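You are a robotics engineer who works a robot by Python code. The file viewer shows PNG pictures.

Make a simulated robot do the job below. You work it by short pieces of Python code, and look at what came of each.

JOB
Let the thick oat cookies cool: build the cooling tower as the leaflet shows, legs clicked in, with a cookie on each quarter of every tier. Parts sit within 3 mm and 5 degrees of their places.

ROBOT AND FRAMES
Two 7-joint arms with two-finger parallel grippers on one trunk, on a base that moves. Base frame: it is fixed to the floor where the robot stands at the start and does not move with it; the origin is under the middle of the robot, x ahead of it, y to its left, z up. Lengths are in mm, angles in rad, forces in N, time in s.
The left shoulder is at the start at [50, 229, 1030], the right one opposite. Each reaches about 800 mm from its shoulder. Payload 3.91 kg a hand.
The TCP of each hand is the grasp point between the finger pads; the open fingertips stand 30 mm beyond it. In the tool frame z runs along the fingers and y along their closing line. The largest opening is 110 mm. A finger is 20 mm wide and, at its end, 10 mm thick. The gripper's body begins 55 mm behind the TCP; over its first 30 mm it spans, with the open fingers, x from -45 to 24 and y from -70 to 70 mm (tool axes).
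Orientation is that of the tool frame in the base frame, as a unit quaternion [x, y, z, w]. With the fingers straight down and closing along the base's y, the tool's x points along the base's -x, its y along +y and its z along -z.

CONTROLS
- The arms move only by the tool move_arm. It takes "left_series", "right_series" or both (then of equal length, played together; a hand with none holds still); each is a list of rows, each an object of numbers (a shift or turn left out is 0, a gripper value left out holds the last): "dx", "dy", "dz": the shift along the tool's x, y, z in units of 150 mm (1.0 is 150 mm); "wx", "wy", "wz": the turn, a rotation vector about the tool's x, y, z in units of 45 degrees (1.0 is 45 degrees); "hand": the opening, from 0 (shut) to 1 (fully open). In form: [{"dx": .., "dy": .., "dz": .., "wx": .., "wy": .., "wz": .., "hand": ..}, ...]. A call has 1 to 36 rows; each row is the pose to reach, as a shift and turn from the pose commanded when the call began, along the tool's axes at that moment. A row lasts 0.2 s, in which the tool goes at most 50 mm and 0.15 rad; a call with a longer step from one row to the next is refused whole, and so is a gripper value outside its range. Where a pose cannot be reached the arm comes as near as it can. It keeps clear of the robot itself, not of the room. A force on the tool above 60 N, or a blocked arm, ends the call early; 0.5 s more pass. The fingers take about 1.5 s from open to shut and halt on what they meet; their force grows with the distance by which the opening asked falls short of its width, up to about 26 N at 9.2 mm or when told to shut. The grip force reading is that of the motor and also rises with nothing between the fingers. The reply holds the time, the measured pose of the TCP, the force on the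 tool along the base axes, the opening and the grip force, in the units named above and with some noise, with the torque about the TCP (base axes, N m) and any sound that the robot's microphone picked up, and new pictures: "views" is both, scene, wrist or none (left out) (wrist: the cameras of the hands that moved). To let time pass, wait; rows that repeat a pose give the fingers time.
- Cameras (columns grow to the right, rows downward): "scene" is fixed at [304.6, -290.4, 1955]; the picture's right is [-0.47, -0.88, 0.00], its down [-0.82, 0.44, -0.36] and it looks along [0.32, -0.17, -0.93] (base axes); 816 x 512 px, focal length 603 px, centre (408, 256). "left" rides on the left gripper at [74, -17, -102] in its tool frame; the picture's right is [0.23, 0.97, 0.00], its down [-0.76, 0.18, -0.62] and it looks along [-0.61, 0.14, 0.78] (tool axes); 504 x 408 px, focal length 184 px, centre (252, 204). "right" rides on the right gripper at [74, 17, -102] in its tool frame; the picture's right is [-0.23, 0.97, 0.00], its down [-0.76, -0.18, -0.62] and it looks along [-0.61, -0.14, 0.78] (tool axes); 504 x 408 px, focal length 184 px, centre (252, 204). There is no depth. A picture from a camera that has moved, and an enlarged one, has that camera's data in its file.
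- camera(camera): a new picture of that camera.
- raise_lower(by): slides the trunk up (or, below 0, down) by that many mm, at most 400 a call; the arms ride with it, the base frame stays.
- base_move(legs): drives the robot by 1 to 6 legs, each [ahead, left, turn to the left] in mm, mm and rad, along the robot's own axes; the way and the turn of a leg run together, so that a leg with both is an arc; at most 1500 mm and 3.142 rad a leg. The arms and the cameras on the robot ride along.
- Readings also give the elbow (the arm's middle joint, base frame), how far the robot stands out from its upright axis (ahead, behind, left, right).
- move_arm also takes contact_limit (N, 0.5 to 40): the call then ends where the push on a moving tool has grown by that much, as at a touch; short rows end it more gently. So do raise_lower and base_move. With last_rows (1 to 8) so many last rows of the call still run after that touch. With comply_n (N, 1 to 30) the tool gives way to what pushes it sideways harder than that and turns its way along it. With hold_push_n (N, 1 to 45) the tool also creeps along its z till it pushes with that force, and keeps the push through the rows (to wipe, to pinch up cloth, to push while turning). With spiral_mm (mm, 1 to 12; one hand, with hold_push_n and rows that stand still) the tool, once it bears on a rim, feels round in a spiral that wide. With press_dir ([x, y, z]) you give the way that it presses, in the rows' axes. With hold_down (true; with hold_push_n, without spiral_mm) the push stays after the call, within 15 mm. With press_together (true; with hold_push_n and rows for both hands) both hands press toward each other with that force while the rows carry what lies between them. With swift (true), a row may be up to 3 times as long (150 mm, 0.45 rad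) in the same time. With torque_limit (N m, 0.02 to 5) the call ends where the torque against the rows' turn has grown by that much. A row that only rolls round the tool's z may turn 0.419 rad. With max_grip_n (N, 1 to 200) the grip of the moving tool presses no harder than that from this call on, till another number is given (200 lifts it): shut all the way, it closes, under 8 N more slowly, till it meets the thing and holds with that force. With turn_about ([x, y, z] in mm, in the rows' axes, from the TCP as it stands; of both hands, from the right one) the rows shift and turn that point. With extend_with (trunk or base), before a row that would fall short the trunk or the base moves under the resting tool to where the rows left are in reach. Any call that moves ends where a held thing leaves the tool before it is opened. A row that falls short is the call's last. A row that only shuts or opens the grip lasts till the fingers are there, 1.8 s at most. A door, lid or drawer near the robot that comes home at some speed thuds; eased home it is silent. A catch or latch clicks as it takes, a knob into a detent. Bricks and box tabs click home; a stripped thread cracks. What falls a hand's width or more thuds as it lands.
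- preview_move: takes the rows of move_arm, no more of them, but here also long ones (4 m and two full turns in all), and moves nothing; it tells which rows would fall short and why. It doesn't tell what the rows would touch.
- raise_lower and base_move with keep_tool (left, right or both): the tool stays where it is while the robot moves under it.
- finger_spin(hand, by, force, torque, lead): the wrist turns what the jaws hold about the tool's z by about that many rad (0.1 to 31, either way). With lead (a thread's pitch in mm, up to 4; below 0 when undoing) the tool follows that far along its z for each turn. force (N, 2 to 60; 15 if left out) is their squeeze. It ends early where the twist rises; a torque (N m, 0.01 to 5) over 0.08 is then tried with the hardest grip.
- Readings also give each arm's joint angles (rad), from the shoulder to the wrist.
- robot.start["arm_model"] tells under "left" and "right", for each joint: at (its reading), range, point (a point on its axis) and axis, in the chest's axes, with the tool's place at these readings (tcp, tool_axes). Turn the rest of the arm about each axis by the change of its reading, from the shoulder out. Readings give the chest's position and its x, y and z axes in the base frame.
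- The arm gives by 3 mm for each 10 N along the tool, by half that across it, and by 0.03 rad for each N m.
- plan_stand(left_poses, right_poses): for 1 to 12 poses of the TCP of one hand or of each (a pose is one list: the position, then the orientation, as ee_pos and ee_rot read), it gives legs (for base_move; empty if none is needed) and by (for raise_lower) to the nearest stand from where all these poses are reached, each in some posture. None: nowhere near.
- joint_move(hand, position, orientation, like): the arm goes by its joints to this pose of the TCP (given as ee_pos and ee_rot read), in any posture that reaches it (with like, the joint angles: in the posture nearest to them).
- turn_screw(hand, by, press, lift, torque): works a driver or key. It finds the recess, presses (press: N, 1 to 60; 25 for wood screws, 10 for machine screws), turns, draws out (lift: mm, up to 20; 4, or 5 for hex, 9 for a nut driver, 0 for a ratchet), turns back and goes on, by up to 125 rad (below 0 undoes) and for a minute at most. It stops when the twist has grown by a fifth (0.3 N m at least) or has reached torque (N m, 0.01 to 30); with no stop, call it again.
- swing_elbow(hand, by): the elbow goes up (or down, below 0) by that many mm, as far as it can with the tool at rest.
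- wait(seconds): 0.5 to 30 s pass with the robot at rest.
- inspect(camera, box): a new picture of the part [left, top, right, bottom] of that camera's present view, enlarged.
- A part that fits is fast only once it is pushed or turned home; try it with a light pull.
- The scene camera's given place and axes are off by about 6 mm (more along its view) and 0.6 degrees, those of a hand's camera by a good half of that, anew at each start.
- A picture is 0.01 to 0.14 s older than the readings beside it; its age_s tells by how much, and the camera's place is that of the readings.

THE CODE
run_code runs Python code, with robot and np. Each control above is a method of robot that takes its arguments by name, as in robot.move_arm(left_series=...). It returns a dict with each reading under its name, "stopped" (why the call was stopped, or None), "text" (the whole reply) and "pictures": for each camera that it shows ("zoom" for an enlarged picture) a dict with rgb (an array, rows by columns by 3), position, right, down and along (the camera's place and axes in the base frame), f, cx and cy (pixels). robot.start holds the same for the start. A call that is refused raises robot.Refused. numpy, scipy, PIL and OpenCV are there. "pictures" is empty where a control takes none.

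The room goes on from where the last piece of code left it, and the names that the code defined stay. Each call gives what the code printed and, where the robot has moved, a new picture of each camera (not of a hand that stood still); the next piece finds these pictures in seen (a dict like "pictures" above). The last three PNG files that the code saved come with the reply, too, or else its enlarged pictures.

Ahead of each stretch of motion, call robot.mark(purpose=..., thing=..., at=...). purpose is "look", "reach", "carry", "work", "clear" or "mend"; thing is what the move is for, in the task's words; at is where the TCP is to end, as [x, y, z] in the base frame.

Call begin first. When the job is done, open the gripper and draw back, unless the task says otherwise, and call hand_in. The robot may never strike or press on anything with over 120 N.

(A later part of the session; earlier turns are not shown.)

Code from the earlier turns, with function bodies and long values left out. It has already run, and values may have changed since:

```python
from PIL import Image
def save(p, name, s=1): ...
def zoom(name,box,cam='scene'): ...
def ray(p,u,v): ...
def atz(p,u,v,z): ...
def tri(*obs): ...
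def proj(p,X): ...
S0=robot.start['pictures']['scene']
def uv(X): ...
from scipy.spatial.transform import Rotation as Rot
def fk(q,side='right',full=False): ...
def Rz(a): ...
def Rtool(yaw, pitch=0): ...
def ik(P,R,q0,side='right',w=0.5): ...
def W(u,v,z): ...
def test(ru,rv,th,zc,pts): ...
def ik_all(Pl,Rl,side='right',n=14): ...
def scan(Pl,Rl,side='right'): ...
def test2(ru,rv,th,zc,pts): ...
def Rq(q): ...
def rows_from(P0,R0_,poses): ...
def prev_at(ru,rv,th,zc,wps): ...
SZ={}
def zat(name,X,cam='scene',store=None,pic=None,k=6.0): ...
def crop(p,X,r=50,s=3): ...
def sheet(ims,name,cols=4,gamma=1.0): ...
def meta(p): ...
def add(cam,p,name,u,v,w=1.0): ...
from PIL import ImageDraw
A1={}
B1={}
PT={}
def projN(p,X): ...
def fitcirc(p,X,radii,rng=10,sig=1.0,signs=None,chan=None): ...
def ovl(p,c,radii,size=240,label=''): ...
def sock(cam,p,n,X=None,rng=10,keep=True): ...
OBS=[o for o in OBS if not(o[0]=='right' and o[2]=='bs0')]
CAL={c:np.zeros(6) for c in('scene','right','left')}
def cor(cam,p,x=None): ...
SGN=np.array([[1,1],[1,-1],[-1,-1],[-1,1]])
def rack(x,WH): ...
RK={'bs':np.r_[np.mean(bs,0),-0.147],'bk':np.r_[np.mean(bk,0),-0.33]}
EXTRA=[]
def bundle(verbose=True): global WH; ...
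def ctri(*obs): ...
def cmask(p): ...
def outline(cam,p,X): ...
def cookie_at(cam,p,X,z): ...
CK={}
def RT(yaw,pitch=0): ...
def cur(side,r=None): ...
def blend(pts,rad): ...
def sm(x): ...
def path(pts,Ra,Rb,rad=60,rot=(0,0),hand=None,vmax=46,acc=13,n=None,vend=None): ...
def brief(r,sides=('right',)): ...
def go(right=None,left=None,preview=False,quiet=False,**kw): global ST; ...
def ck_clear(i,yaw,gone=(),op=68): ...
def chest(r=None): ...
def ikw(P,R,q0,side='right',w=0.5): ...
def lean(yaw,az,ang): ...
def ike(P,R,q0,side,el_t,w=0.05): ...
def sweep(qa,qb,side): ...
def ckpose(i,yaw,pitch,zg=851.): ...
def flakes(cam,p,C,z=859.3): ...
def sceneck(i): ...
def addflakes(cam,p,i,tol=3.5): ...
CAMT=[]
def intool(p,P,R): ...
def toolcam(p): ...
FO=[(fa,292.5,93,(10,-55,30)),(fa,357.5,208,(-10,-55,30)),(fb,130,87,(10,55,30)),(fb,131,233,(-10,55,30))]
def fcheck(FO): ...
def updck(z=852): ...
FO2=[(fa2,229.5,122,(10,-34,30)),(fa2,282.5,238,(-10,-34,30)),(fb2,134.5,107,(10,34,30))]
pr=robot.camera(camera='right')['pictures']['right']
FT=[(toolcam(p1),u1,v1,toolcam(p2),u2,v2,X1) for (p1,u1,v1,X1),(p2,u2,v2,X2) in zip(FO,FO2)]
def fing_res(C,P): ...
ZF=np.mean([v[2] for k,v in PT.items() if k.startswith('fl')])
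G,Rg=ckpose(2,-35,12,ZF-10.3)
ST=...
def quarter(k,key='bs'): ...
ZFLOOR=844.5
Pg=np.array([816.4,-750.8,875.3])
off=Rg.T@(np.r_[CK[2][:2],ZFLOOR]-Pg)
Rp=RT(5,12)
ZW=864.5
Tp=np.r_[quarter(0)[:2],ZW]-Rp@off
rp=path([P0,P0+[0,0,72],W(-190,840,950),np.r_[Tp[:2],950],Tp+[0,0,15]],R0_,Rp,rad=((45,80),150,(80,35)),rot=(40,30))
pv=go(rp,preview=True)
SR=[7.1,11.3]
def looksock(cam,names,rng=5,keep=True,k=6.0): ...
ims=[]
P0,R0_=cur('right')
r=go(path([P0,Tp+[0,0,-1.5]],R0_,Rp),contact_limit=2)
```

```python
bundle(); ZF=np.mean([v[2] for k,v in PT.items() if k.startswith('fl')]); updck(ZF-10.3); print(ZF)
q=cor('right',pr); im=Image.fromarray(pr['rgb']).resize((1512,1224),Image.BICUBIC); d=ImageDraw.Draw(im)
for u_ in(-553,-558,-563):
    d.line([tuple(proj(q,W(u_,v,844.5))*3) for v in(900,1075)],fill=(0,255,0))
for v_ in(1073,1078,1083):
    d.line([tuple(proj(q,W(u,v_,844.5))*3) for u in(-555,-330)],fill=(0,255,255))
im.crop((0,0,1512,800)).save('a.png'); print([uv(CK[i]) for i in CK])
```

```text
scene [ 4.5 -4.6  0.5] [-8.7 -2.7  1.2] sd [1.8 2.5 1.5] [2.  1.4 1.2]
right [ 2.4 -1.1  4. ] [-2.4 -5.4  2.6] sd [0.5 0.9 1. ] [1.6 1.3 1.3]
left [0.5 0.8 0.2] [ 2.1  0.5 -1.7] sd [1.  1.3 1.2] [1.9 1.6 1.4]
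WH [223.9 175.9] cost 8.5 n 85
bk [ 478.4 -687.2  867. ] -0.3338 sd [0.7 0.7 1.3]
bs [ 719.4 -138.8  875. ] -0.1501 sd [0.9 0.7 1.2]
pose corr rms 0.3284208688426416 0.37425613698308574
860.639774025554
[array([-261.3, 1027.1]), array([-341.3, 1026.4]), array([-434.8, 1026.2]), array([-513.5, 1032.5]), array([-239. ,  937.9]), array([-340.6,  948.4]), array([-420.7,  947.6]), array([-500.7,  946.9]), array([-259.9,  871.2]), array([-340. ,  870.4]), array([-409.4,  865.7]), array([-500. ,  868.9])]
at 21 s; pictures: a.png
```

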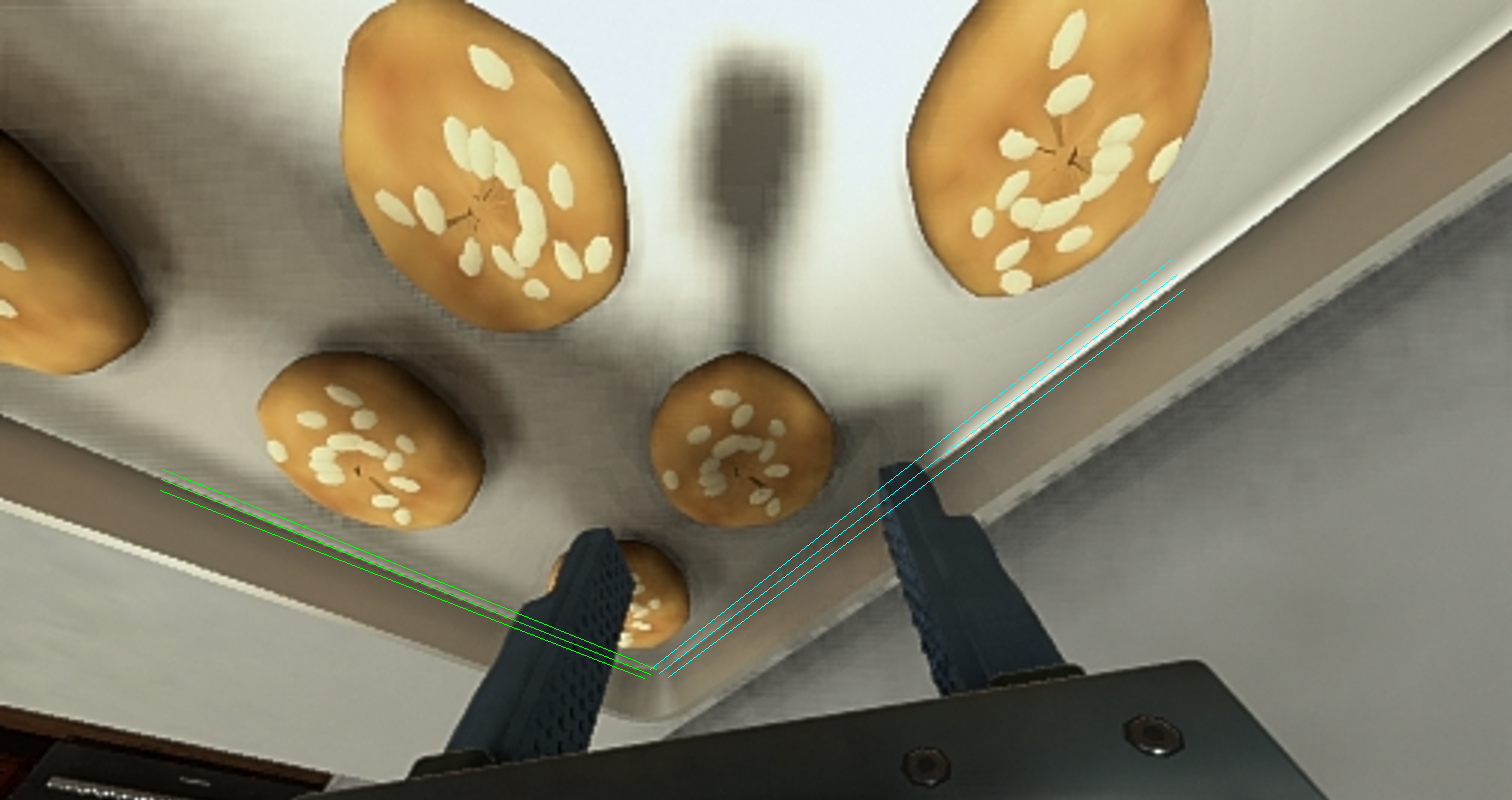

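```python
def release(w,thing):
    global ST
    robot.mark(purpose='clear',thing=thing,at=cur('right')[0].tolist())
    r=robot.move_arm(right_series=[{'hand':w/110}]); ST=r; return r
def grip(n):
    global ST
    r=robot.move_arm(right_series=[{'hand':0.0}],max_grip_n=n); ST=r; brief(r); return r
def ckgrasp(i,yaw,pitch,gap=1.8):
    R=RT(yaw,pitch); p=np.radians(pitch)
    z=ZFLOOR+gap+30*np.cos(p)+10*np.sin(p)
    L=(z-(ZFLOOR+7))/np.cos(p)
    P=np.r_[CK[i][:2],ZFLOOR+7]-R[:,2]*L+R[:,0]*(-1.5*pitch/22)
    return P,R
def run(rp,purpose,thing,**kw):
    pv=robot.preview_move(right_series=rows_from(*cur('right'),rp))
    if 'every row' not in pv['text']: print(pv['text']); raise RuntimeError('not in reach')
    robot.mark(purpose=purpose,thing=thing,at=[float(a) for a in rp[-1][0]])
    return go(rp,**kw)
def pick_cookie(i,yaw,pitch,zup,via=True,op=66,w0=None):
    global HELD
    G,R=ckgrasp(i,yaw,pitch); P0,R0_=cur('right')
    pts=[P0,np.r_[P0[:2],zup]]+([W(-190,840,max(950,(zup+950)/2+10))] if via else [])+[np.r_[G[:2],950],G]
    rad=[(45,70)]+([150] if via else [])+[(80,42)]
    rp=path(pts,R0_,R,rad=rad,rot=(40,45),vend=(12,9),hand=None if w0 is None else (w0,op,60,100))
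    r=run(rp,'reach','cookie'); print('aim',G)
    if r['stopped'] or abs(r['right_wrist_force'][2])>6: raise RuntimeError('touch')
    r=grip(7); HELD=(R.T@(np.r_[CK[i][:2],ZFLOOR]-G),pitch)
    if not 49<r['right_width']<58: raise RuntimeError('grip')
release(66,'cookie')
pick_cookie(3,-47,22,955)
```

```text
t=26.5 stopped=None
 right pos [791.3, -823.2, 880.9] F [0.2, 0.2, 0.2] T [-0.02, 0.02, -0.02] w 66.2 gf 0.2 q [1.76, 1.25, -1.76, 0.85, -1.8, 1.34, -2.32] elbow [490.4, -629.5, 1046.9] | ["right joints allow a turn about the tool's z of: [5.236, -0.698]"] chest z 1029.1
aim [ 794.3 -823.9  878.4]
t=27.8 stopped=None
 right pos [791.3, -823.3, 880.7] F [0.5, 0.3, 0.4] T [-0.02, 0.02, 0.02] w 51.9 gf 6.5 q [1.76, 1.25, -1.76, 0.85, -1.8, 1.33, -2.32] elbow [490.4, -629.5, 1046.9] | ['left_mean force: [-0.01, -0.01, 0.01]', 'right_mean force: [-0.19, 0.0, -0.01]', "right joints allow a turn about the tool's z of: [5.236, -0.698]"] chest z 1029.1
at 28 s; pictures: scene, right
```

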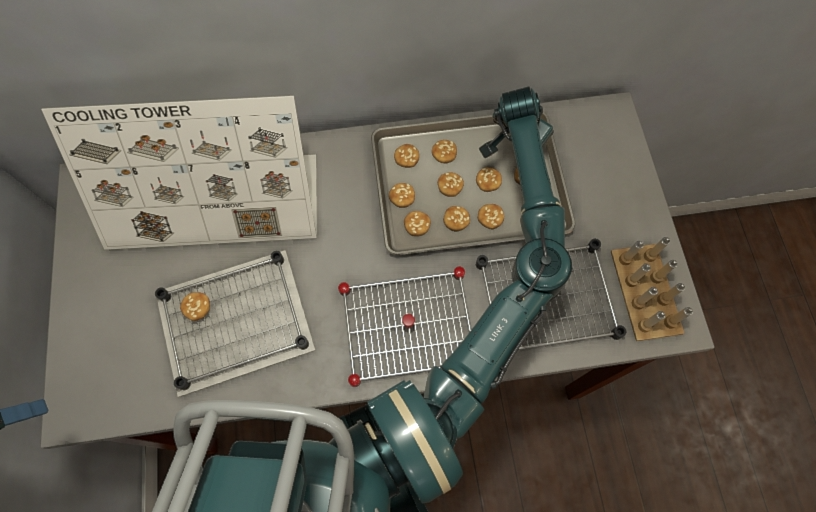

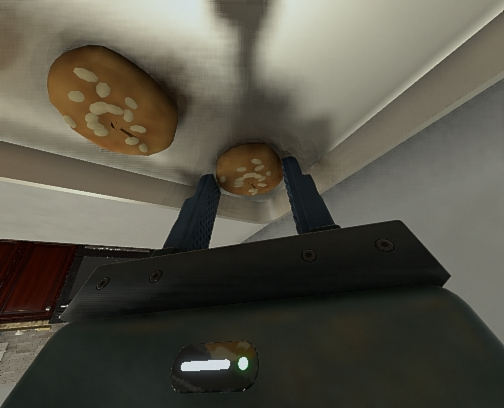

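```python
def skew(v): return np.array([[0,-v[2],v[1]],[v[2],0,-v[0]],[-v[1],v[0],0]])
class Trk:
    def __init__(s): s.reset()
    def reset(s):
        s.P,s.R=cur('right'); s.C=np.diag([.8**2]*3+[.003**2]*3)
    def pred(s,row):
        d=s.R@np.array([row.get(k,0) for k in('dx','dy','dz')])*150; F=np.eye(6); F[:3,3:]=-skew(d)
        s.P=s.P+d; s.R=s.R@Rot.from_rotvec(np.array([row.get(k,0) for k in('wx','wy','wz')])*np.pi/4).as_matrix()
        s.C=F@s.C@F.T+np.diag([.15**2]*3+[.0002**2]*3)*(np.linalg.norm(d)>1); return d
    def loose(s,d,sd=30):
        n=d/(np.linalg.norm(d)+1e-9); s.C[:3,:3]+=np.outer(n,n)*sd**2
    def upd(s,r):
        P,R=cur('right',r); F=np.array(r['right_wrist_force'])
        if np.linalg.norm(F)>2.5: f=R.T@F; P=P-R@(f*[.15,.15,.3])
        z=np.r_[P-s.P,Rot.from_matrix(R@s.R.T).as_rotvec()]; N=np.diag([.9**2]*3+[.003**2]*3)
        if np.linalg.norm(F)>6: N*=9
        K=s.C@np.linalg.inv(s.C+N); x=K@z; s.C=(np.eye(6)-K)@s.C
        s.P=s.P+x[:3]; s.R=Rot.from_rotvec(x[3:]).as_matrix()@s.R; s.z=z
TK=Trk()
def go(right=None,left=None,preview=False,quiet=False,**kw):
    global ST
    a={}
    if right: a['right_series']=rows_from(TK.P,TK.R,right)
    if left: a['left_series']=rows_from(*cur('left'),left)
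    if preview: r=robot.preview_move(**a); print(r['text']); return r
    r=robot.move_arm(**a,**kw); ST=r
    if right:
        d=TK.pred(a['right_series'][-1])
        if r['stopped']: TK.loose(d)
        TK.upd(r)
    if not quiet or r['stopped']: brief(r,[s for s,x in(('right',right),('left',left)) if x])
    if right: print('  innov',TK.z[:3],TK.z[3:]*1000,'cmd',TK.P)
    return r
def brief(r,sides=('right',)):
    s='t=%.1f'%r['time']
    for sd in sides: s+=' %s pos %s F %s T %s w %.1f gf %.1f q %s elbow z %d'%(sd,r[sd+'_ee_pos'],r[sd+'_wrist_force'],r[sd+'_wrist_torque'],r[sd+'_width'],r[sd+'_gripper_force'],np.round(r[sd+'_joint angles'],2).tolist(),r[sd+'_elbow'][2])
    known=('time','left','right_e','right_w','right_g','right_j','right joints allow','trunk','robot x','stands','chest')
    print(s,'|',[l for l in r['text'].split('\n') if not l.startswith(known)])
def release(w,thing):
    global ST
    robot.mark(purpose='clear',thing=thing,at=TK.P.tolist())
    r=robot.move_arm(right_series=[{'hand':w/110}]); ST=r; TK.upd(r); return r
def grip(n):
    global ST
    r=robot.move_arm(right_series=[{'hand':0.0}],max_grip_n=n); ST=r; TK.upd(r); brief(r); return r
def run(rp,purpose,thing,**kw):
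    pv=robot.preview_move(right_series=rows_from(TK.P,TK.R,rp))
    if 'every row' not in pv['text']: print(pv['text']); raise RuntimeError('not in reach')
    robot.mark(purpose=purpose,thing=thing,at=[float(a) for a in rp[-1][0]])
    return go(rp,**kw)
def checkck(k,key='bs',cam='scene'):
    X=quarter(k,key)+[0,0,-4]; p=zat('',X,cam,None,cor('scene',S0) if cam=='scene' else None)
    c,dd,_=cookie_at(cam,p,X,X[2]); print('cookie',key,k,'off by',(c-X)[:2],'dia %.1f'%dd); return p
checkck(0)
z=robot.inspect(camera='right',box=[195,130,305,215])['pictures']['zoom']
print(cookie_at('right',z,CK[3],850.3)[0],CK[3])
```

```text
cookie bs 0 off by [-1.   0.8] dia 55.2
[ 796.7 -830.7  850.3] [ 798.  -832.4  850.3]
at 28 s; pictures: 130_zoom.png, 131_zoom.png
```

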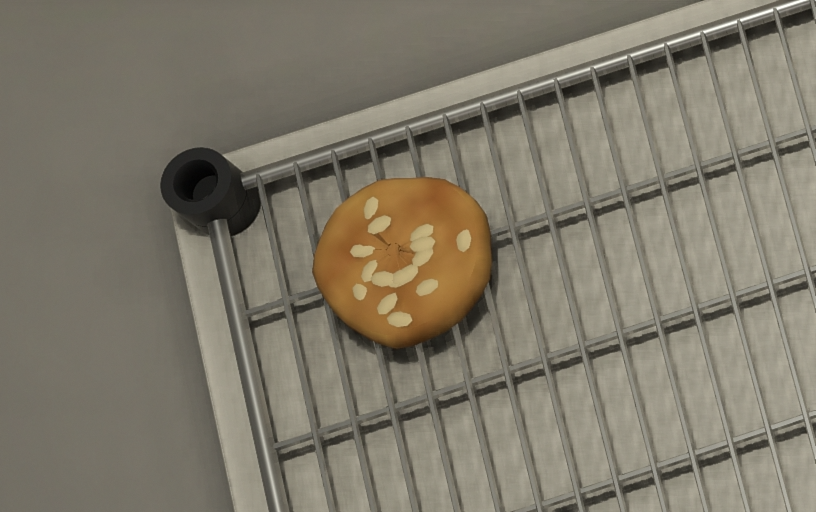

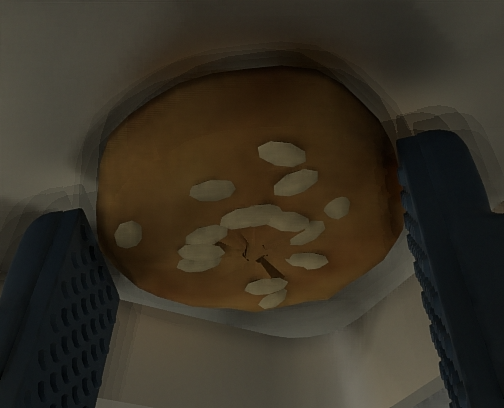

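```python
HELD=(TK.R.T@(np.array([797,-831.3,ZFLOOR])-TK.P),22); HELD[0][1]=0; print(HELD)
ZW=865.
def carry_cookie(k,key,zup,yaw=5,hover=0.,via=True):
    global Tp,Rp
    off,pitch=HELD; Rp=RT(yaw,pitch); zw=RK[key][2]-10
    Tp=np.r_[quarter(k,key)[:2],zw]-Rp@off; P0,R0_=TK.P,TK.R
    pts=[P0,np.r_[P0[:2],950],W(-190,840,max(950,(zup+950)/2+10)),np.r_[Tp[:2],zup],Tp+[0,0,hover]]
    rp=path(pts,R0_,Rp,rad=((45,80),150,(80,35)),rot=(40,30),vend=(10,7))
    r=run(rp,'carry','cookie'); print('aim',Tp+[0,0,hover]); return r
r=carry_cookie(3,'bs',955,yaw=-20,hover=8)
z=robot.inspect(camera='right',box=[195,130,305,215])['pictures']['zoom']
```

```text
(array([ 4.7,  0. , 37.2]), 22)
t=32.8 right pos [681.6, -70.4, 908.1] F [-0.2, 0.6, -0.7] T [0.02, -0.02, 0.03] w 52.1 gf 6.4 q [1.94, 0.01, -1.72, 1.75, -1.48, 1.66, -0.7] elbow z 1136 | []
  innov [ 4.7  0.3 -1.1] [ 0.6 -6.  -4.1] cmd [680.9 -70.3 908.3]
aim [676.9 -70.7 909.2]
at 33 s; pictures: scene, right, 134_zoom.png
```

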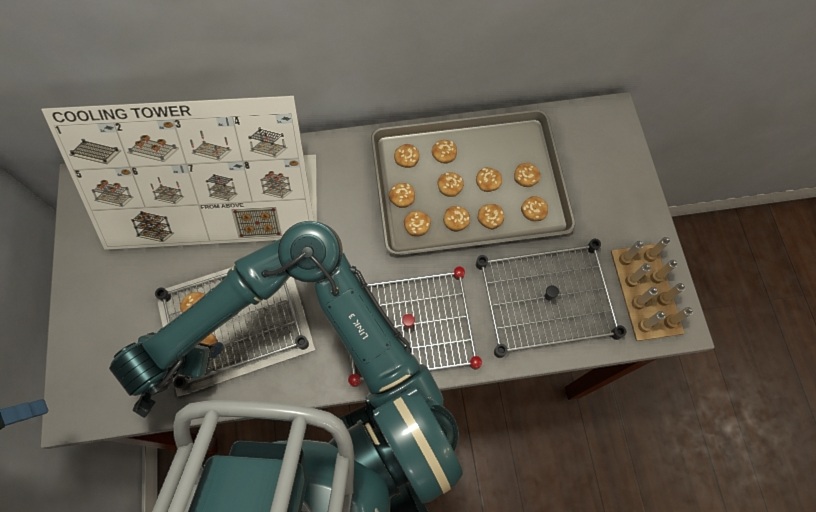

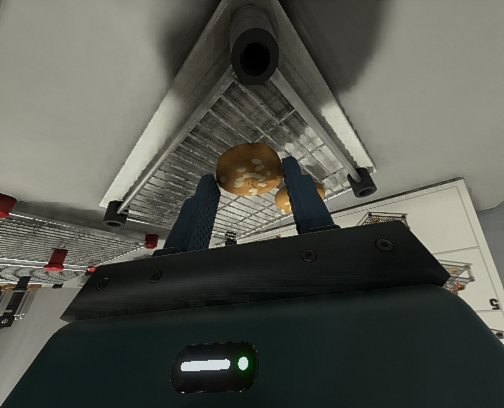

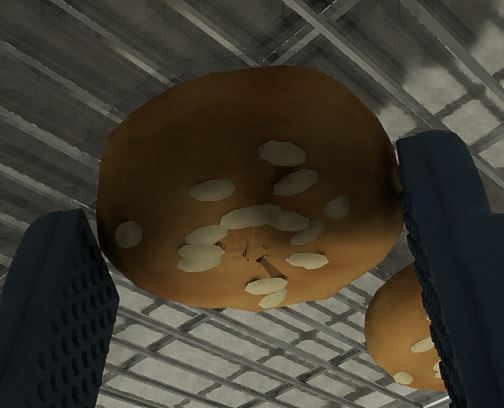

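```python
ims=[]; looksock('right',['bs0','bs2']); looksock('right',['bs3'],k=3); sheet(ims,'s.png',gamma=.6)
CAMT.append(intool(seen['right'],*cur('right')))
bundle(); ZF=np.mean([v[2] for k,v in PT.items() if k.startswith('fl')]); updck(ZF-10.3)
Tp=np.r_[quarter(3)[:2],865]-Rp@HELD[0]
r=go(path([TK.P,Tp+[0,0,2],Tp+[0,0,-0.5]],TK.R,Rp,rad=2),contact_limit=2); print(Tp)
release(66,'cookie')
def pick_cookie(i,yaw,pitch,zup,via=True,op=66,w0=None):
    global HELD
    G,R=ckgrasp(i,yaw,pitch); P0,R0_=TK.P,TK.R
    pts=[P0,np.r_[P0[:2],zup]]+([W(-190,840,max(950,(zup+950)/2+10))] if via else [])+[np.r_[G[:2],950],G]
    rad=[(45,70)]+([150] if via else [])+[(80,42)]
    rp=path(pts,R0_,R,rad=rad,rot=(40,45),vend=(12,9),hand=None if w0 is None else (w0,op,60,100))
    r=run(rp,'reach','cookie'); print('aim',G)
    if r['stopped'] or abs(r['right_wrist_force'][2])>6: raise RuntimeError('touch')
    r=grip(7); o=TK.R.T@(np.r_[CK[i][:2],ZFLOOR]-TK.P); o[1]=0; HELD=(o,pitch)
    if not 49<r['right_width']<58: raise RuntimeError('grip')
pick_cookie(1,-25,8,955)
checkck(3);
```

```text
right bs0 diff [-2.2  2.2  0. ] score 0.78
right bs2 diff [-0.1  4.4  0. ] score 0.72
right bs3 diff [-0.8  1.8  0. ] score 0.68
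scene [ 4.2 -4.6  0. ] [-8.7 -2.6  1. ] sd [1.8 2.4 1.4] [2.  1.4 1.1]
right [ 2.6 -1.1  4.4] [-2.2 -5.8  2.4] sd [0.5 0.9 0.9] [1.5 1.2 1.1]
left [1.1 0.7 0.5] [ 2.2  0.5 -1.9] sd [1.  1.2 1.2] [1.8 1.5 1.3]
WH [224.1 176.1] cost 10.6 n 88
bk [ 478.5 -687.4  866.3] -0.3336 sd [0.7 0.7 1.2]
bs [ 719.6 -138.4  874.2] -0.1499 sd [0.8 0.6 1.1]
pose corr rms 0.3835630309474951 0.38716576585922957
t=34.1 right pos [678.4, -71.6, 900.5] F [0.2, 0.7, 0.8] T [-0.01, 0.01, -0.05] w 52.1 gf 6.3 q [1.95, 0.01, -1.74, 1.77, -1.48, 1.64, -0.69] elbow z 1138 | ["stopped in row 2 (right hand): the force on the tool changed by as much as was asked; the commanded pose now lies on the row's line, as far along as the tool got"]
  innov [ 1.3 -1.3 -0.2] [ 1.3 -1.7  0. ] cmd [677.7 -70.7 900.8]
[677.1 -70.3 901.2]
t=39.3 right pos [850.5, -666.3, 876.6] F [0.7, -0.2, -0.8] T [-0.03, 0.01, -0.01] w 66.0 gf 0.1 q [1.82, 1.09, -1.85, 0.98, -1.53, 1.48, -2.43] elbow z 1060 | []
  innov [ 1.8 -0.1 -0.9] [2.2 2.4 0.2] cmd [ 849.2 -666.1  877.1]
aim [ 848.7 -666.2  877.5]
t=40.6 right pos [850.6, -666.1, 876.6] F [0.0, 0.0, 0.6] T [-0.03, 0.01, 0.0] w 52.9 gf 4.3 q [1.82, 1.09, -1.85, 0.98, -1.53, 1.48, -2.43] elbow z 1060 | ['right_mean force: [0.0, 0.0, 0.02]']
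cookie bs 3 off by [3.1 0.2] dia 54.9
at 41 s; pictures: scene, right, s.png
```

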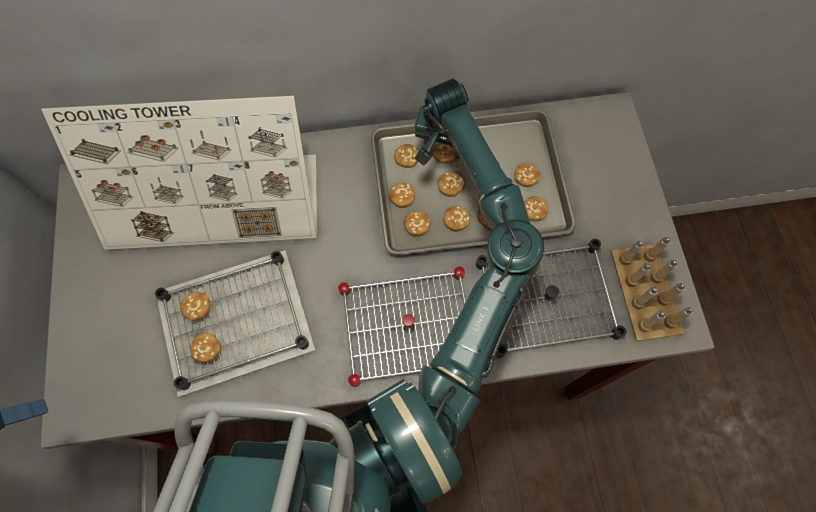

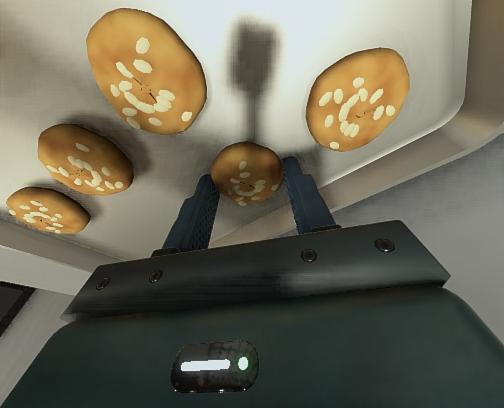

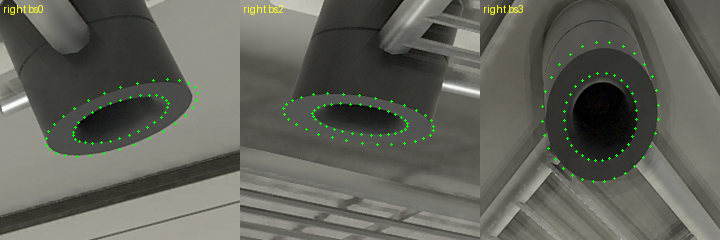

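```python
np.set_printoptions(precision=2,suppress=True)
print('last',ST['right_ee_pos'],ST['right_ee_rot'],intool(seen['right'],*cur('right'))[0])
for k in range(4):
    r=robot.wait(seconds=0.5); p=robot.camera(camera='right')['pictures']['right']
    print(r['right_ee_pos'],r['right_ee_rot'],r['right_joint angles'],p['position'],p['along']*1000,intool(p,*cur('right',r))[0],r['chest position'])
print([c[0] for c in CAMT])
ims=[]; looksock('scene',['bs0','bs1','bs2','bs3'],keep=False,rng=3)
checkck(0);checkck(3);checkck(0,cam='left');checkck(3,cam='left')
```

```text
last [850.6, -666.1, 876.6] [0.38, 0.923, -0.026, 0.063] [  74.47   16.42 -102.27]
[850.6, -666.1, 876.6] [0.38, 0.923, -0.026, 0.063] [1.815, 1.087, -1.852, 0.983, -1.531, 1.477, -2.431] [ 799.9 -592.7  967.8] [ 407.  -597.6 -690.8] [  74.47   16.42 -102.27] [304.0, -122.1, 1025.6]
[850.6, -666.1, 876.6] [0.38, 0.923, -0.026, 0.063] [1.815, 1.087, -1.852, 0.983, -1.531, 1.477, -2.431] [ 799.9 -592.7  967.8] [ 407.  -597.6 -690.8] [  74.47   16.42 -102.27] [304.0, -122.1, 1025.6]
[850.6, -666.1, 876.6] [0.38, 0.923, -0.026, 0.063] [1.815, 1.087, -1.852, 0.983, -1.531, 1.477, -2.431] [ 799.9 -592.7  967.8] [ 407.  -597.6 -690.8] [  74.47   16.42 -102.27] [304.0, -122.1, 1025.6]
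[850.6, -666.1, 876.6] [0.38, 0.923, -0.026, 0.063] [1.815, 1.087, -1.852, 0.983, -1.531, 1.477, -2.431] [ 799.9 -592.7  967.8] [ 407.  -597.6 -690.8] [  74.47   16.42 -102.27] [304.0, -122.1, 1025.6]
[array([  73.3 ,   18.2 , -102.25]), array([  75.29,   16.72, -101.63]), array([  73.27,   18.29, -102.96]), array([  72.98,   17.47, -100.73]), array([  72.9 ,   16.78, -101.83]), array([  73.16,   19.61, -102.22])]
scene bs0 diff [-0.01  0.    0.  ] score 1.02
scene bs1 diff [-0.05  0.03  0.  ] score 1.08
scene bs2 diff [0.01 0.04 0.  ] score 1.21
scene bs3 diff [0.   0.09 0.  ] score 1.07
cookie bs 0 off by [-0.98  0.87] dia 55.2
cookie bs 3 off by [3.06 0.18] dia 55.0
cookie bs 0 off by [ 0.66 -1.04] dia 59.5
cookie bs 3 off by [ 4.22 -1.74] dia 58.5
at 43 s; pictures: scene, 162_zoom.png, 164_zoom.png, 166_zoom.png
```

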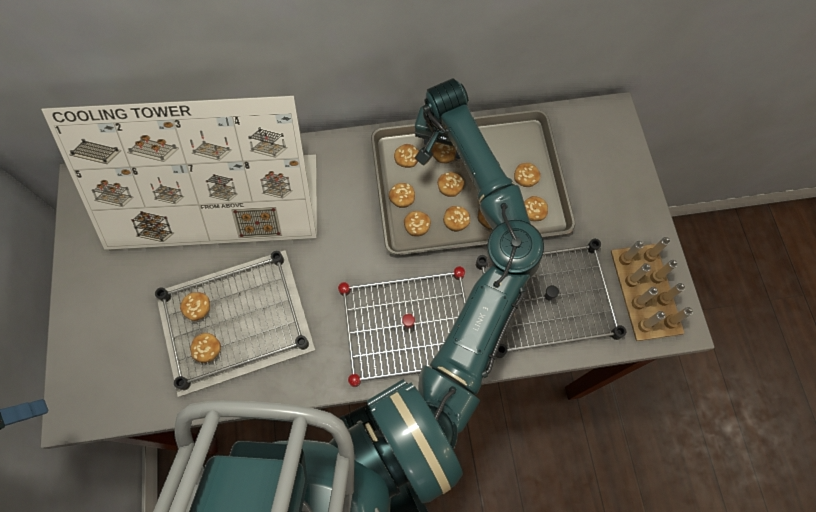

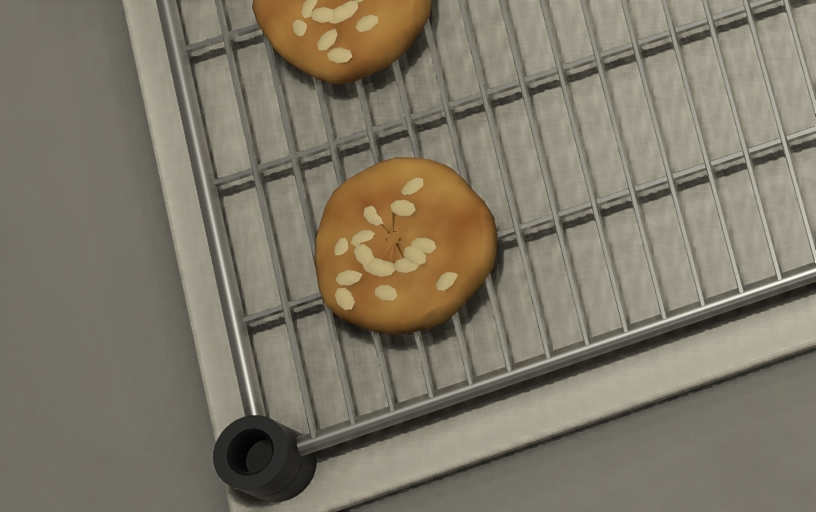

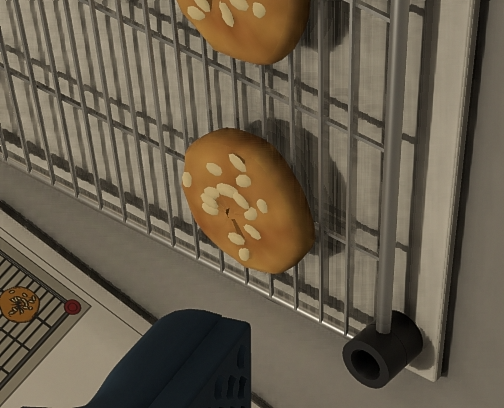

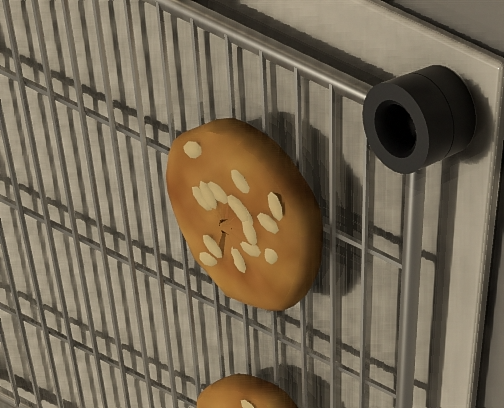

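```python
CAMT.append(intool(seen['right'],*cur('right')))
CP=np.array([74.,17.,-102.])*0.5+np.mean([c[0] for c in CAMT],0)*0.5; CB=Rot.from_matrix([c[1] for c in CAMT]).mean().as_matrix(); print(CP)
def toolcam(p):
    q=dict(meta(p)); q['position']=CP; q['right'],q['down'],q['along']=CB.T; return q
def upd(s,r):
    P,R=cur('right',r); F=np.array(r['right_wrist_force'])
    if hasattr(s,'last') and np.linalg.norm(P-s.last)<0.45: return
    s.last=P.copy()
    p=robot.camera(camera='right')['pictures']['right']; R2=np.stack([p['right'],p['down'],p['along']],1)@CB.T
    R=Rot.from_matrix([R,R2]).mean().as_matrix(); P=(P+p['position']-R@CP)/2; s.Pm,s.Rm=P.copy(),R.copy()
    if np.linalg.norm(F)>2.5: f=R.T@F; P=P-R@(f*[.15,.15,.3])
    z=np.r_[P-s.P,Rot.from_matrix(R@s.R.T).as_rotvec()]; N=np.diag([.7**2]*3+[.002**2]*3)
    if np.linalg.norm(F)>6: N*=9
    K=s.C@np.linalg.inv(s.C+N); x=K@z; s.C=(np.eye(6)-K)@s.C
    s.P=s.P+x[:3]; s.R=Rot.from_rotvec(x[3:]).as_matrix()@s.R; s.z=z
Trk.upd=upd; TK.C[:3,:3]+=np.eye(3)*.4; TK.upd(ST); print(TK.P,TK.Pm,TK.z*[1,1,1,1e3,1e3,1e3])
def now():   # best guess of the real pose: between commanded and measured
    return (TK.P+TK.Pm)/2, Rot.from_matrix([TK.R,TK.Rm]).mean().as_matrix()
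def repose(p):
    P,R=now(); q=dict(p); q['position']=P+R@CP; q['right'],q['down'],q['along']=(R@CB).T; return q
def inhand(i):
    global HELD
    z=repose(robot.inspect(camera='right',box=[195,130,305,215])['pictures']['zoom']); P,R=now()
    c,dd,_=cookie_at('right',z,CK[i],ZFLOOR+7); o=R.T@(np.r_[c[:2],ZFLOOR]-P)
    print('in hand: camera',o,'dia %.1f'%dd,'scene',HELD[0])
    o[0]=(o[0]+HELD[0][0])/2; o[2]=(o[2]+HELD[0][2])/2; HELD=(o,HELD[1])
inhand(1)
def carry_cookie(k,key,zup,yaw=5,hover=0.6):
    global Tp,Rp
    off,pitch=HELD; Rp=RT(yaw,pitch); zw=RK[key][2]-9.6
    Tp=np.r_[quarter(k,key)[:2],zw]-Rp@off; P0,R0_=TK.P,TK.R
    pts=[P0,np.r_[P0[:2],950],W(-190,840,max(950,(zup+950)/2+10)),np.r_[Tp[:2],zup],Tp+[0,0,hover]]
    rp=path(pts,R0_,Rp,rad=((45,80),150,(80,35)),rot=(40,30),vend=(8,6))
    r=run(rp,'carry','cookie'); print('aim',Tp+[0,0,hover]); return r
r=carry_cookie(1,'bs',955,yaw=0)
```

```text
[  73.81   17.32 -101.99]
[ 849.88 -666.1   876.79] [ 850.14 -666.13  876.72] [ 0.59 -0.04 -0.23  1.67  0.63  1.02]
in hand: camera [ 2.49 -1.01 32.22] dia 56.8 scene [ 1.97  0.   32.48]
t=46.8 right pos [752.0, -200.2, 897.5] F [0.5, 0.2, 0.0] T [0.02, -0.02, 0.0] w 52.8 gf 3.9 q [1.87, 0.53, -1.74, 1.84, -1.47, 1.5, -1.46] elbow z 1107 | []
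  innov [-0.43 -1.27  0.25] [-0.24 -1.33 -1.44] cmd [ 752.8  -199.06  897.64]
aim [ 752.95 -198.6   897.55]
at 47 s; pictures: scene, right, 169_zoom.png
```

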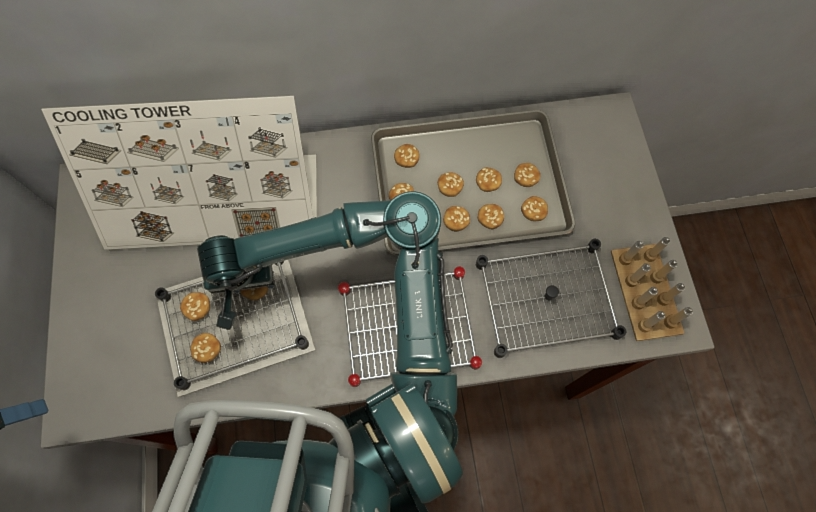

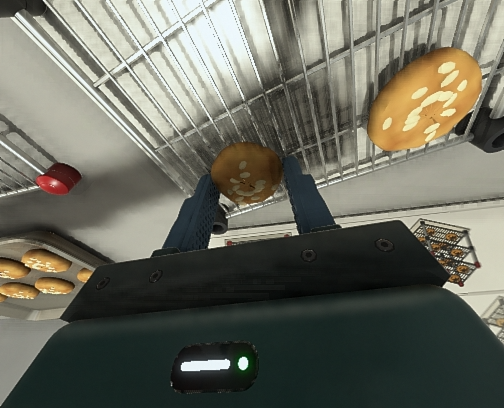

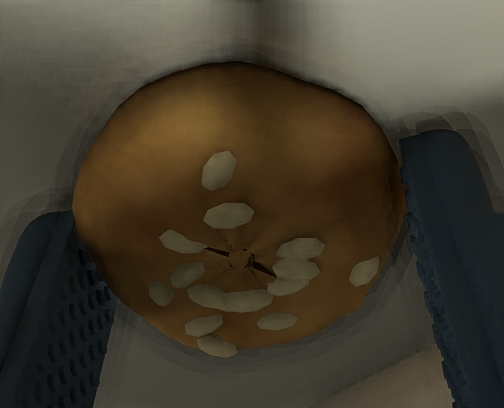

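```python
release(66,'cookie')
pick_cookie(0,-25,6,955); inhand(0)
checkck(1)
r=carry_cookie(2,'bs',955,yaw=0)
```

```text
t=51.5 right pos [877.5, -590.8, 876.8] F [-0.2, -0.1, 0.0] T [-0.02, 0.01, -0.02] w 65.9 gf 0.2 q [1.78, 0.97, -1.8, 1.03, -1.52, 1.52, -2.27] elbow z 1060 | []
  innov [0.54 0.44 0.13] [ 2.15  2.48 -1.42] cmd [ 877.09 -591.5   877.22]
aim [ 876.94 -591.62  877.22]
t=52.9 right pos [877.4, -590.9, 876.9] F [0.1, -0.3, 0.6] T [-0.01, 0.01, 0.0] w 52.4 gf 4.5 q [1.78, 0.97, -1.8, 1.03, -1.52, 1.52, -2.27] elbow z 1060 | ['right_mean force: [0.05, 0.05, -0.05]']
in hand: camera [ 1.04 -0.12 32.85] dia 57.0 scene [ 1.14  0.   32.77]
cookie bs 1 off by [ 0.29 -0.5 ] dia 55.0
t=57.0 right pos [665.7, -184.6, 897.8] F [1.4, -0.7, 1.7] T [-0.04, -0.01, -0.02] w 52.4 gf 4.4 q [1.92, 0.53, -1.72, 2.11, -1.4, 1.48, -1.2] elbow z 1120 | []
  innov [-0.34  1.39  0.81] [-1.62  0.4  -2.61] cmd [ 665.57 -185.89  898.17]
aim [ 665.59 -186.28  897.95]
at 57 s; pictures: scene, right, 179_zoom.png, 180_zoom.png
```

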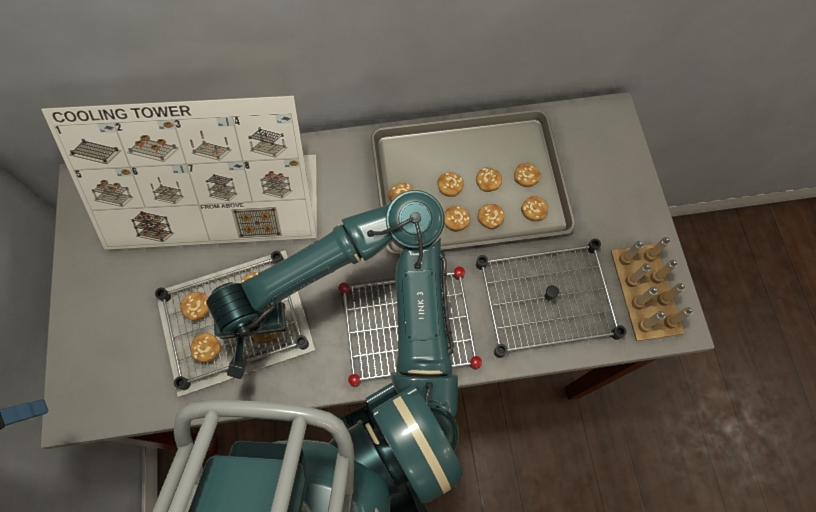

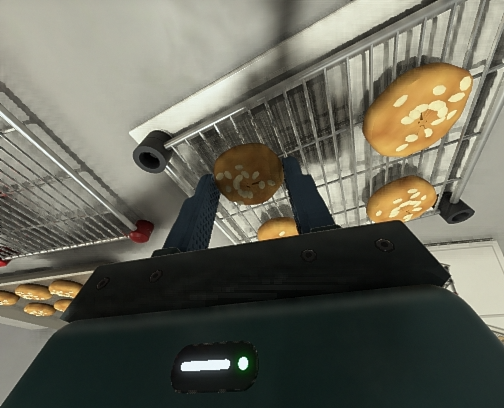

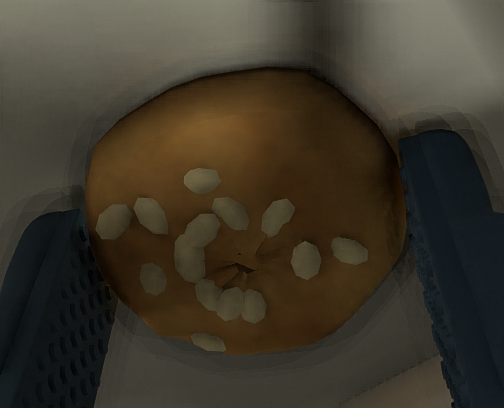

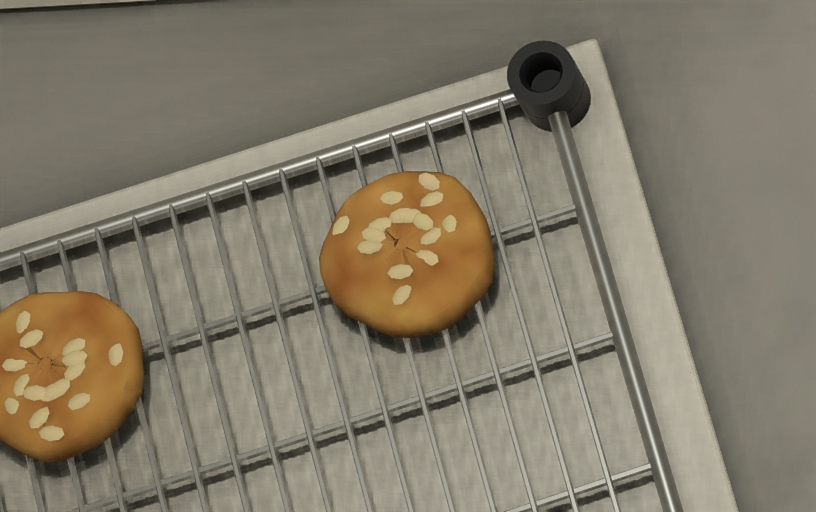

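```python
def looksock(cam,names,rng=4,keep=True,k=6.0,pts=None):
    fix=(lambda p:repose(p)) if cam=='right' else (lambda p:p)
    p0=cor(cam,fix(robot.camera(camera=cam)['pictures'][cam])); out={}
    for n in names:
        X=PT[n] if pts is None else pts[n]; px=proj(p0,X)
        if not(8<px[0]<p0['rgb'].shape[1]-8 and 8<px[1]<p0['rgb'].shape[0]-8) or (X-p0['position'])@p0['along']<20: print(n,'out of view'); continue
        p=fix(zat(n,X,cam,None,p0,k)); q=cor(cam,p)
        c,px,s=fitcirc(q,X,SR,rng,signs=[1,0],sig=1.5); ims.append(ovl(q,c,SR,size=400,label=cam+' '+n)); 
        print(cam,n,'diff',c-X,'score %.2f'%s); out[n]=(c,p)
        if keep: add(cam,p,n,*px)
    return out
ims=[]; o=looksock('right',['bs2','bs0'],keep=False)
c,p=o['bs2']; q=cor('right',p)
for a in (6.3,6.8,7.0,7.2):
    print(a,[ (b,round(fitcirc(q,c,[a,b],1,signs=[1,0],sig=1.5)[2],3)) for b in (10.8,11.0,11.2,11.4)])
sheet(ims,'s.png',gamma=.6); KEEP=o
release(66,'cookie')
R=RT(-68,0); G=np.r_[quarter(3)[:2],865+32.3]
rp=path([TK.P,TK.P+[0,0,36],G+[0,0,36],G],TK.R,R,rad=((16,40),(40,16)),rot=(18,18),vend=(10,8))
r=run(rp,'mend','cookie'); print(G)
if abs(r['right_wrist_force'][2])<5: grip(7)
```

```text
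right bs2 diff [-0.37  1.78  0.  ] score 0.60
right bs0 diff [-3.64 -1.01  0.  ] score 0.63
6.3 [(10.8, np.float64(0.861)), (11.0, np.float64(0.767)), (11.2, np.float64(0.705)), (11.4, np.float64(0.69))]
6.8 [(10.8, np.float64(1.067)), (11.0, np.float64(0.966)), (11.2, np.float64(0.766)), (11.4, np.float64(0.659))]
7.0 [(10.8, np.float64(0.993)), (11.0, np.float64(0.894)), (11.2, np.float64(0.701)), (11.4, np.float64(0.594))]
7.2 [(10.8, np.float64(0.785)), (11.0, np.float64(0.698)), (11.2, np.float64(0.607)), (11.4, np.float64(0.553))]
t=60.8 right pos [684.4, -76.1, 897.5] F [0.0, -0.3, -0.7] T [0.01, -0.01, -0.01] w 65.6 gf 0.0 q [1.96, 0.18, -1.79, 1.74, -1.21, 1.37, -0.08] elbow z 1140 | []
  innov [-0.77  0.06  0.38] [ 2.67  3.44 -0.14] cmd [684.27 -76.44 897.48]
[684.48 -76.44 897.3 ]
t=61.9 right pos [684.3, -76.0, 897.4] F [-1.0, 0.1, 0.4] T [0.03, 0.0, -0.02] w 52.4 gf 4.9 q [1.96, 0.18, -1.79, 1.74, -1.21, 1.37, -0.08] elbow z 1140 | ['right_mean force: [0.29, -0.19, 0.08]']
at 62 s; pictures: scene, right, s.png
```

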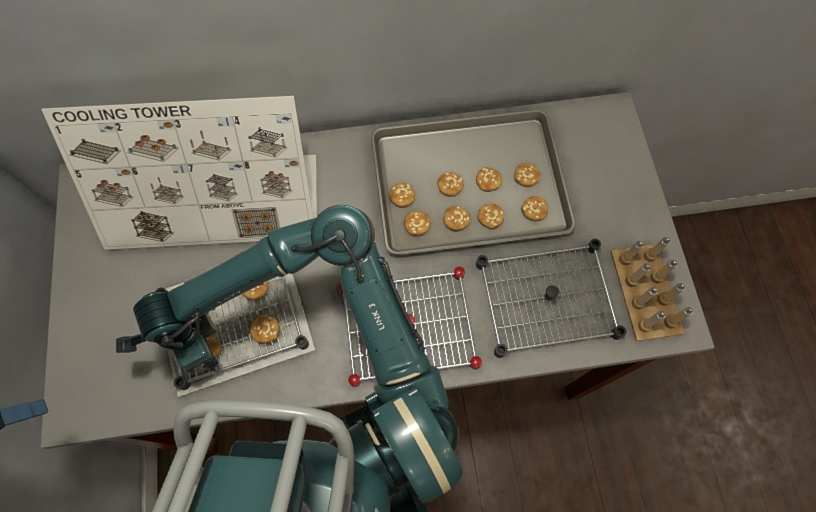

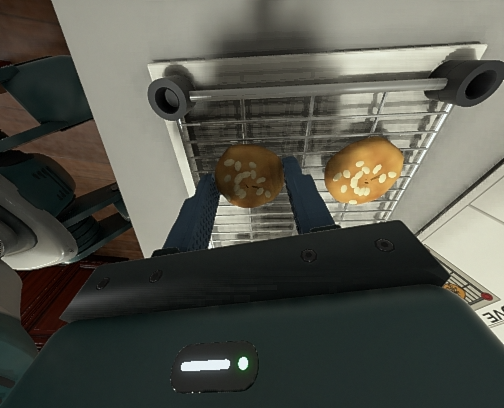

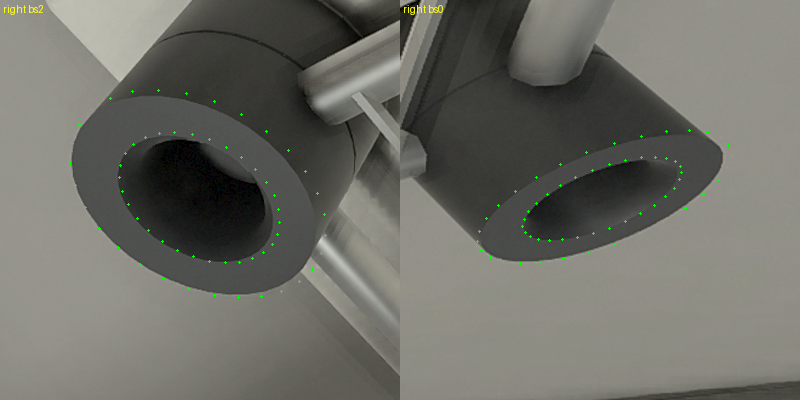

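```python
SR=[6.8,10.8]; ims=[]
def refit(cam,p,n):
    global OBS
    q=cor(cam,p); old=[o for o in OBS if o[0]==cam and o[2]==n and np.allclose(o[1]['position'],p['position']) and abs(o[1]['cx']-p['cx'])<1e-6]
    X=atz(q,old[0][3],old[0][4],PT[n][2]) if old else PT[n]
    c,px,s=fitcirc(q,X,SR,1.5 if old else 5,signs=[1,0])
    OBS=[o for o in OBS if not any(o is x for x in old)]; add(cam,p,n,*px); return c-X
for n in ['bs0','bs1','bs2','bs3','bk0','bk1','bk2','bk3']: refit('scene',SZ[n],n)
for n in ['bs0','bs2','bk0','bk1']: refit('right',A1[n],n)
for n in ['bs0','bs1','bs2','bs3']: refit('left',B1[n],n)
for n,(c,p) in KEEP.items(): print(n,refit('right',p,n))
# the close views fitted with too large a radius count less
OBS=[o[:5]+(0.4,) if (o[0]=='right' and o[2][:2]=='bs' and o[1]['position'][2]<1050 and not np.allclose(o[1]['position'],KEEP['bs2'][1]['position'])) else o for o in OBS]
looksock('right',['bs3','bs0'],k=4); looksock('left',['bs0','bs1','bs2','bs3'],keep=False,rng=8)
PN,RN=0.55,0.0013
bundle(); sheet(ims,'s.png',cols=3,gamma=.6)
checkck(2)
save(SZ['lgB'],'lgB.png',1.5)
```

```text
bs2 [-0.55  1.32  0.  ]
bs0 [-3.52 -1.22  0.  ]
right bs3 diff [-1.46 -0.18  0.  ] score 0.99
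right bs0 diff [-1.53 -0.33  0.  ] score 0.81
left bs0 diff [ 0.93 -0.08  0.  ] score 1.22
left bs1 diff [-2.72  6.23  0.  ] score 0.52
left bs2 diff [ 0.62 -0.25  0.  ] score 1.10
left bs3 diff [ 0.53 -0.13  0.  ] score 1.06
scene [ 4.78 -3.95 -0.44] [-8.57 -3.07  0.19] sd [1.75 2.33 1.18] [1.92 1.4  0.92]
right [ 2.45 -1.11  3.73] [-1.69 -4.8   2.13] sd [0.44 0.8  0.8 ] [1.48 1.24 1.07]
left [1.65 0.2  0.02] [ 2.    0.48 -2.46] sd [0.84 1.05 1.03] [1.84 1.49 1.31]
WH [224.22 176.15] cost 15.0 n 92
bk [ 478.04 -687.36  866.43] -0.3328 sd [0.53 0.61 1.17]
bs [ 718.9  -137.99  874.32] -0.1493 sd [0.5  0.46 1.02]
pose corr rms 0.34657083317561355 0.47289360877807485
cookie bs 2 off by [0.52 0.94] dia 54.9
at 62 s; pictures: s.png, lgB.png
```

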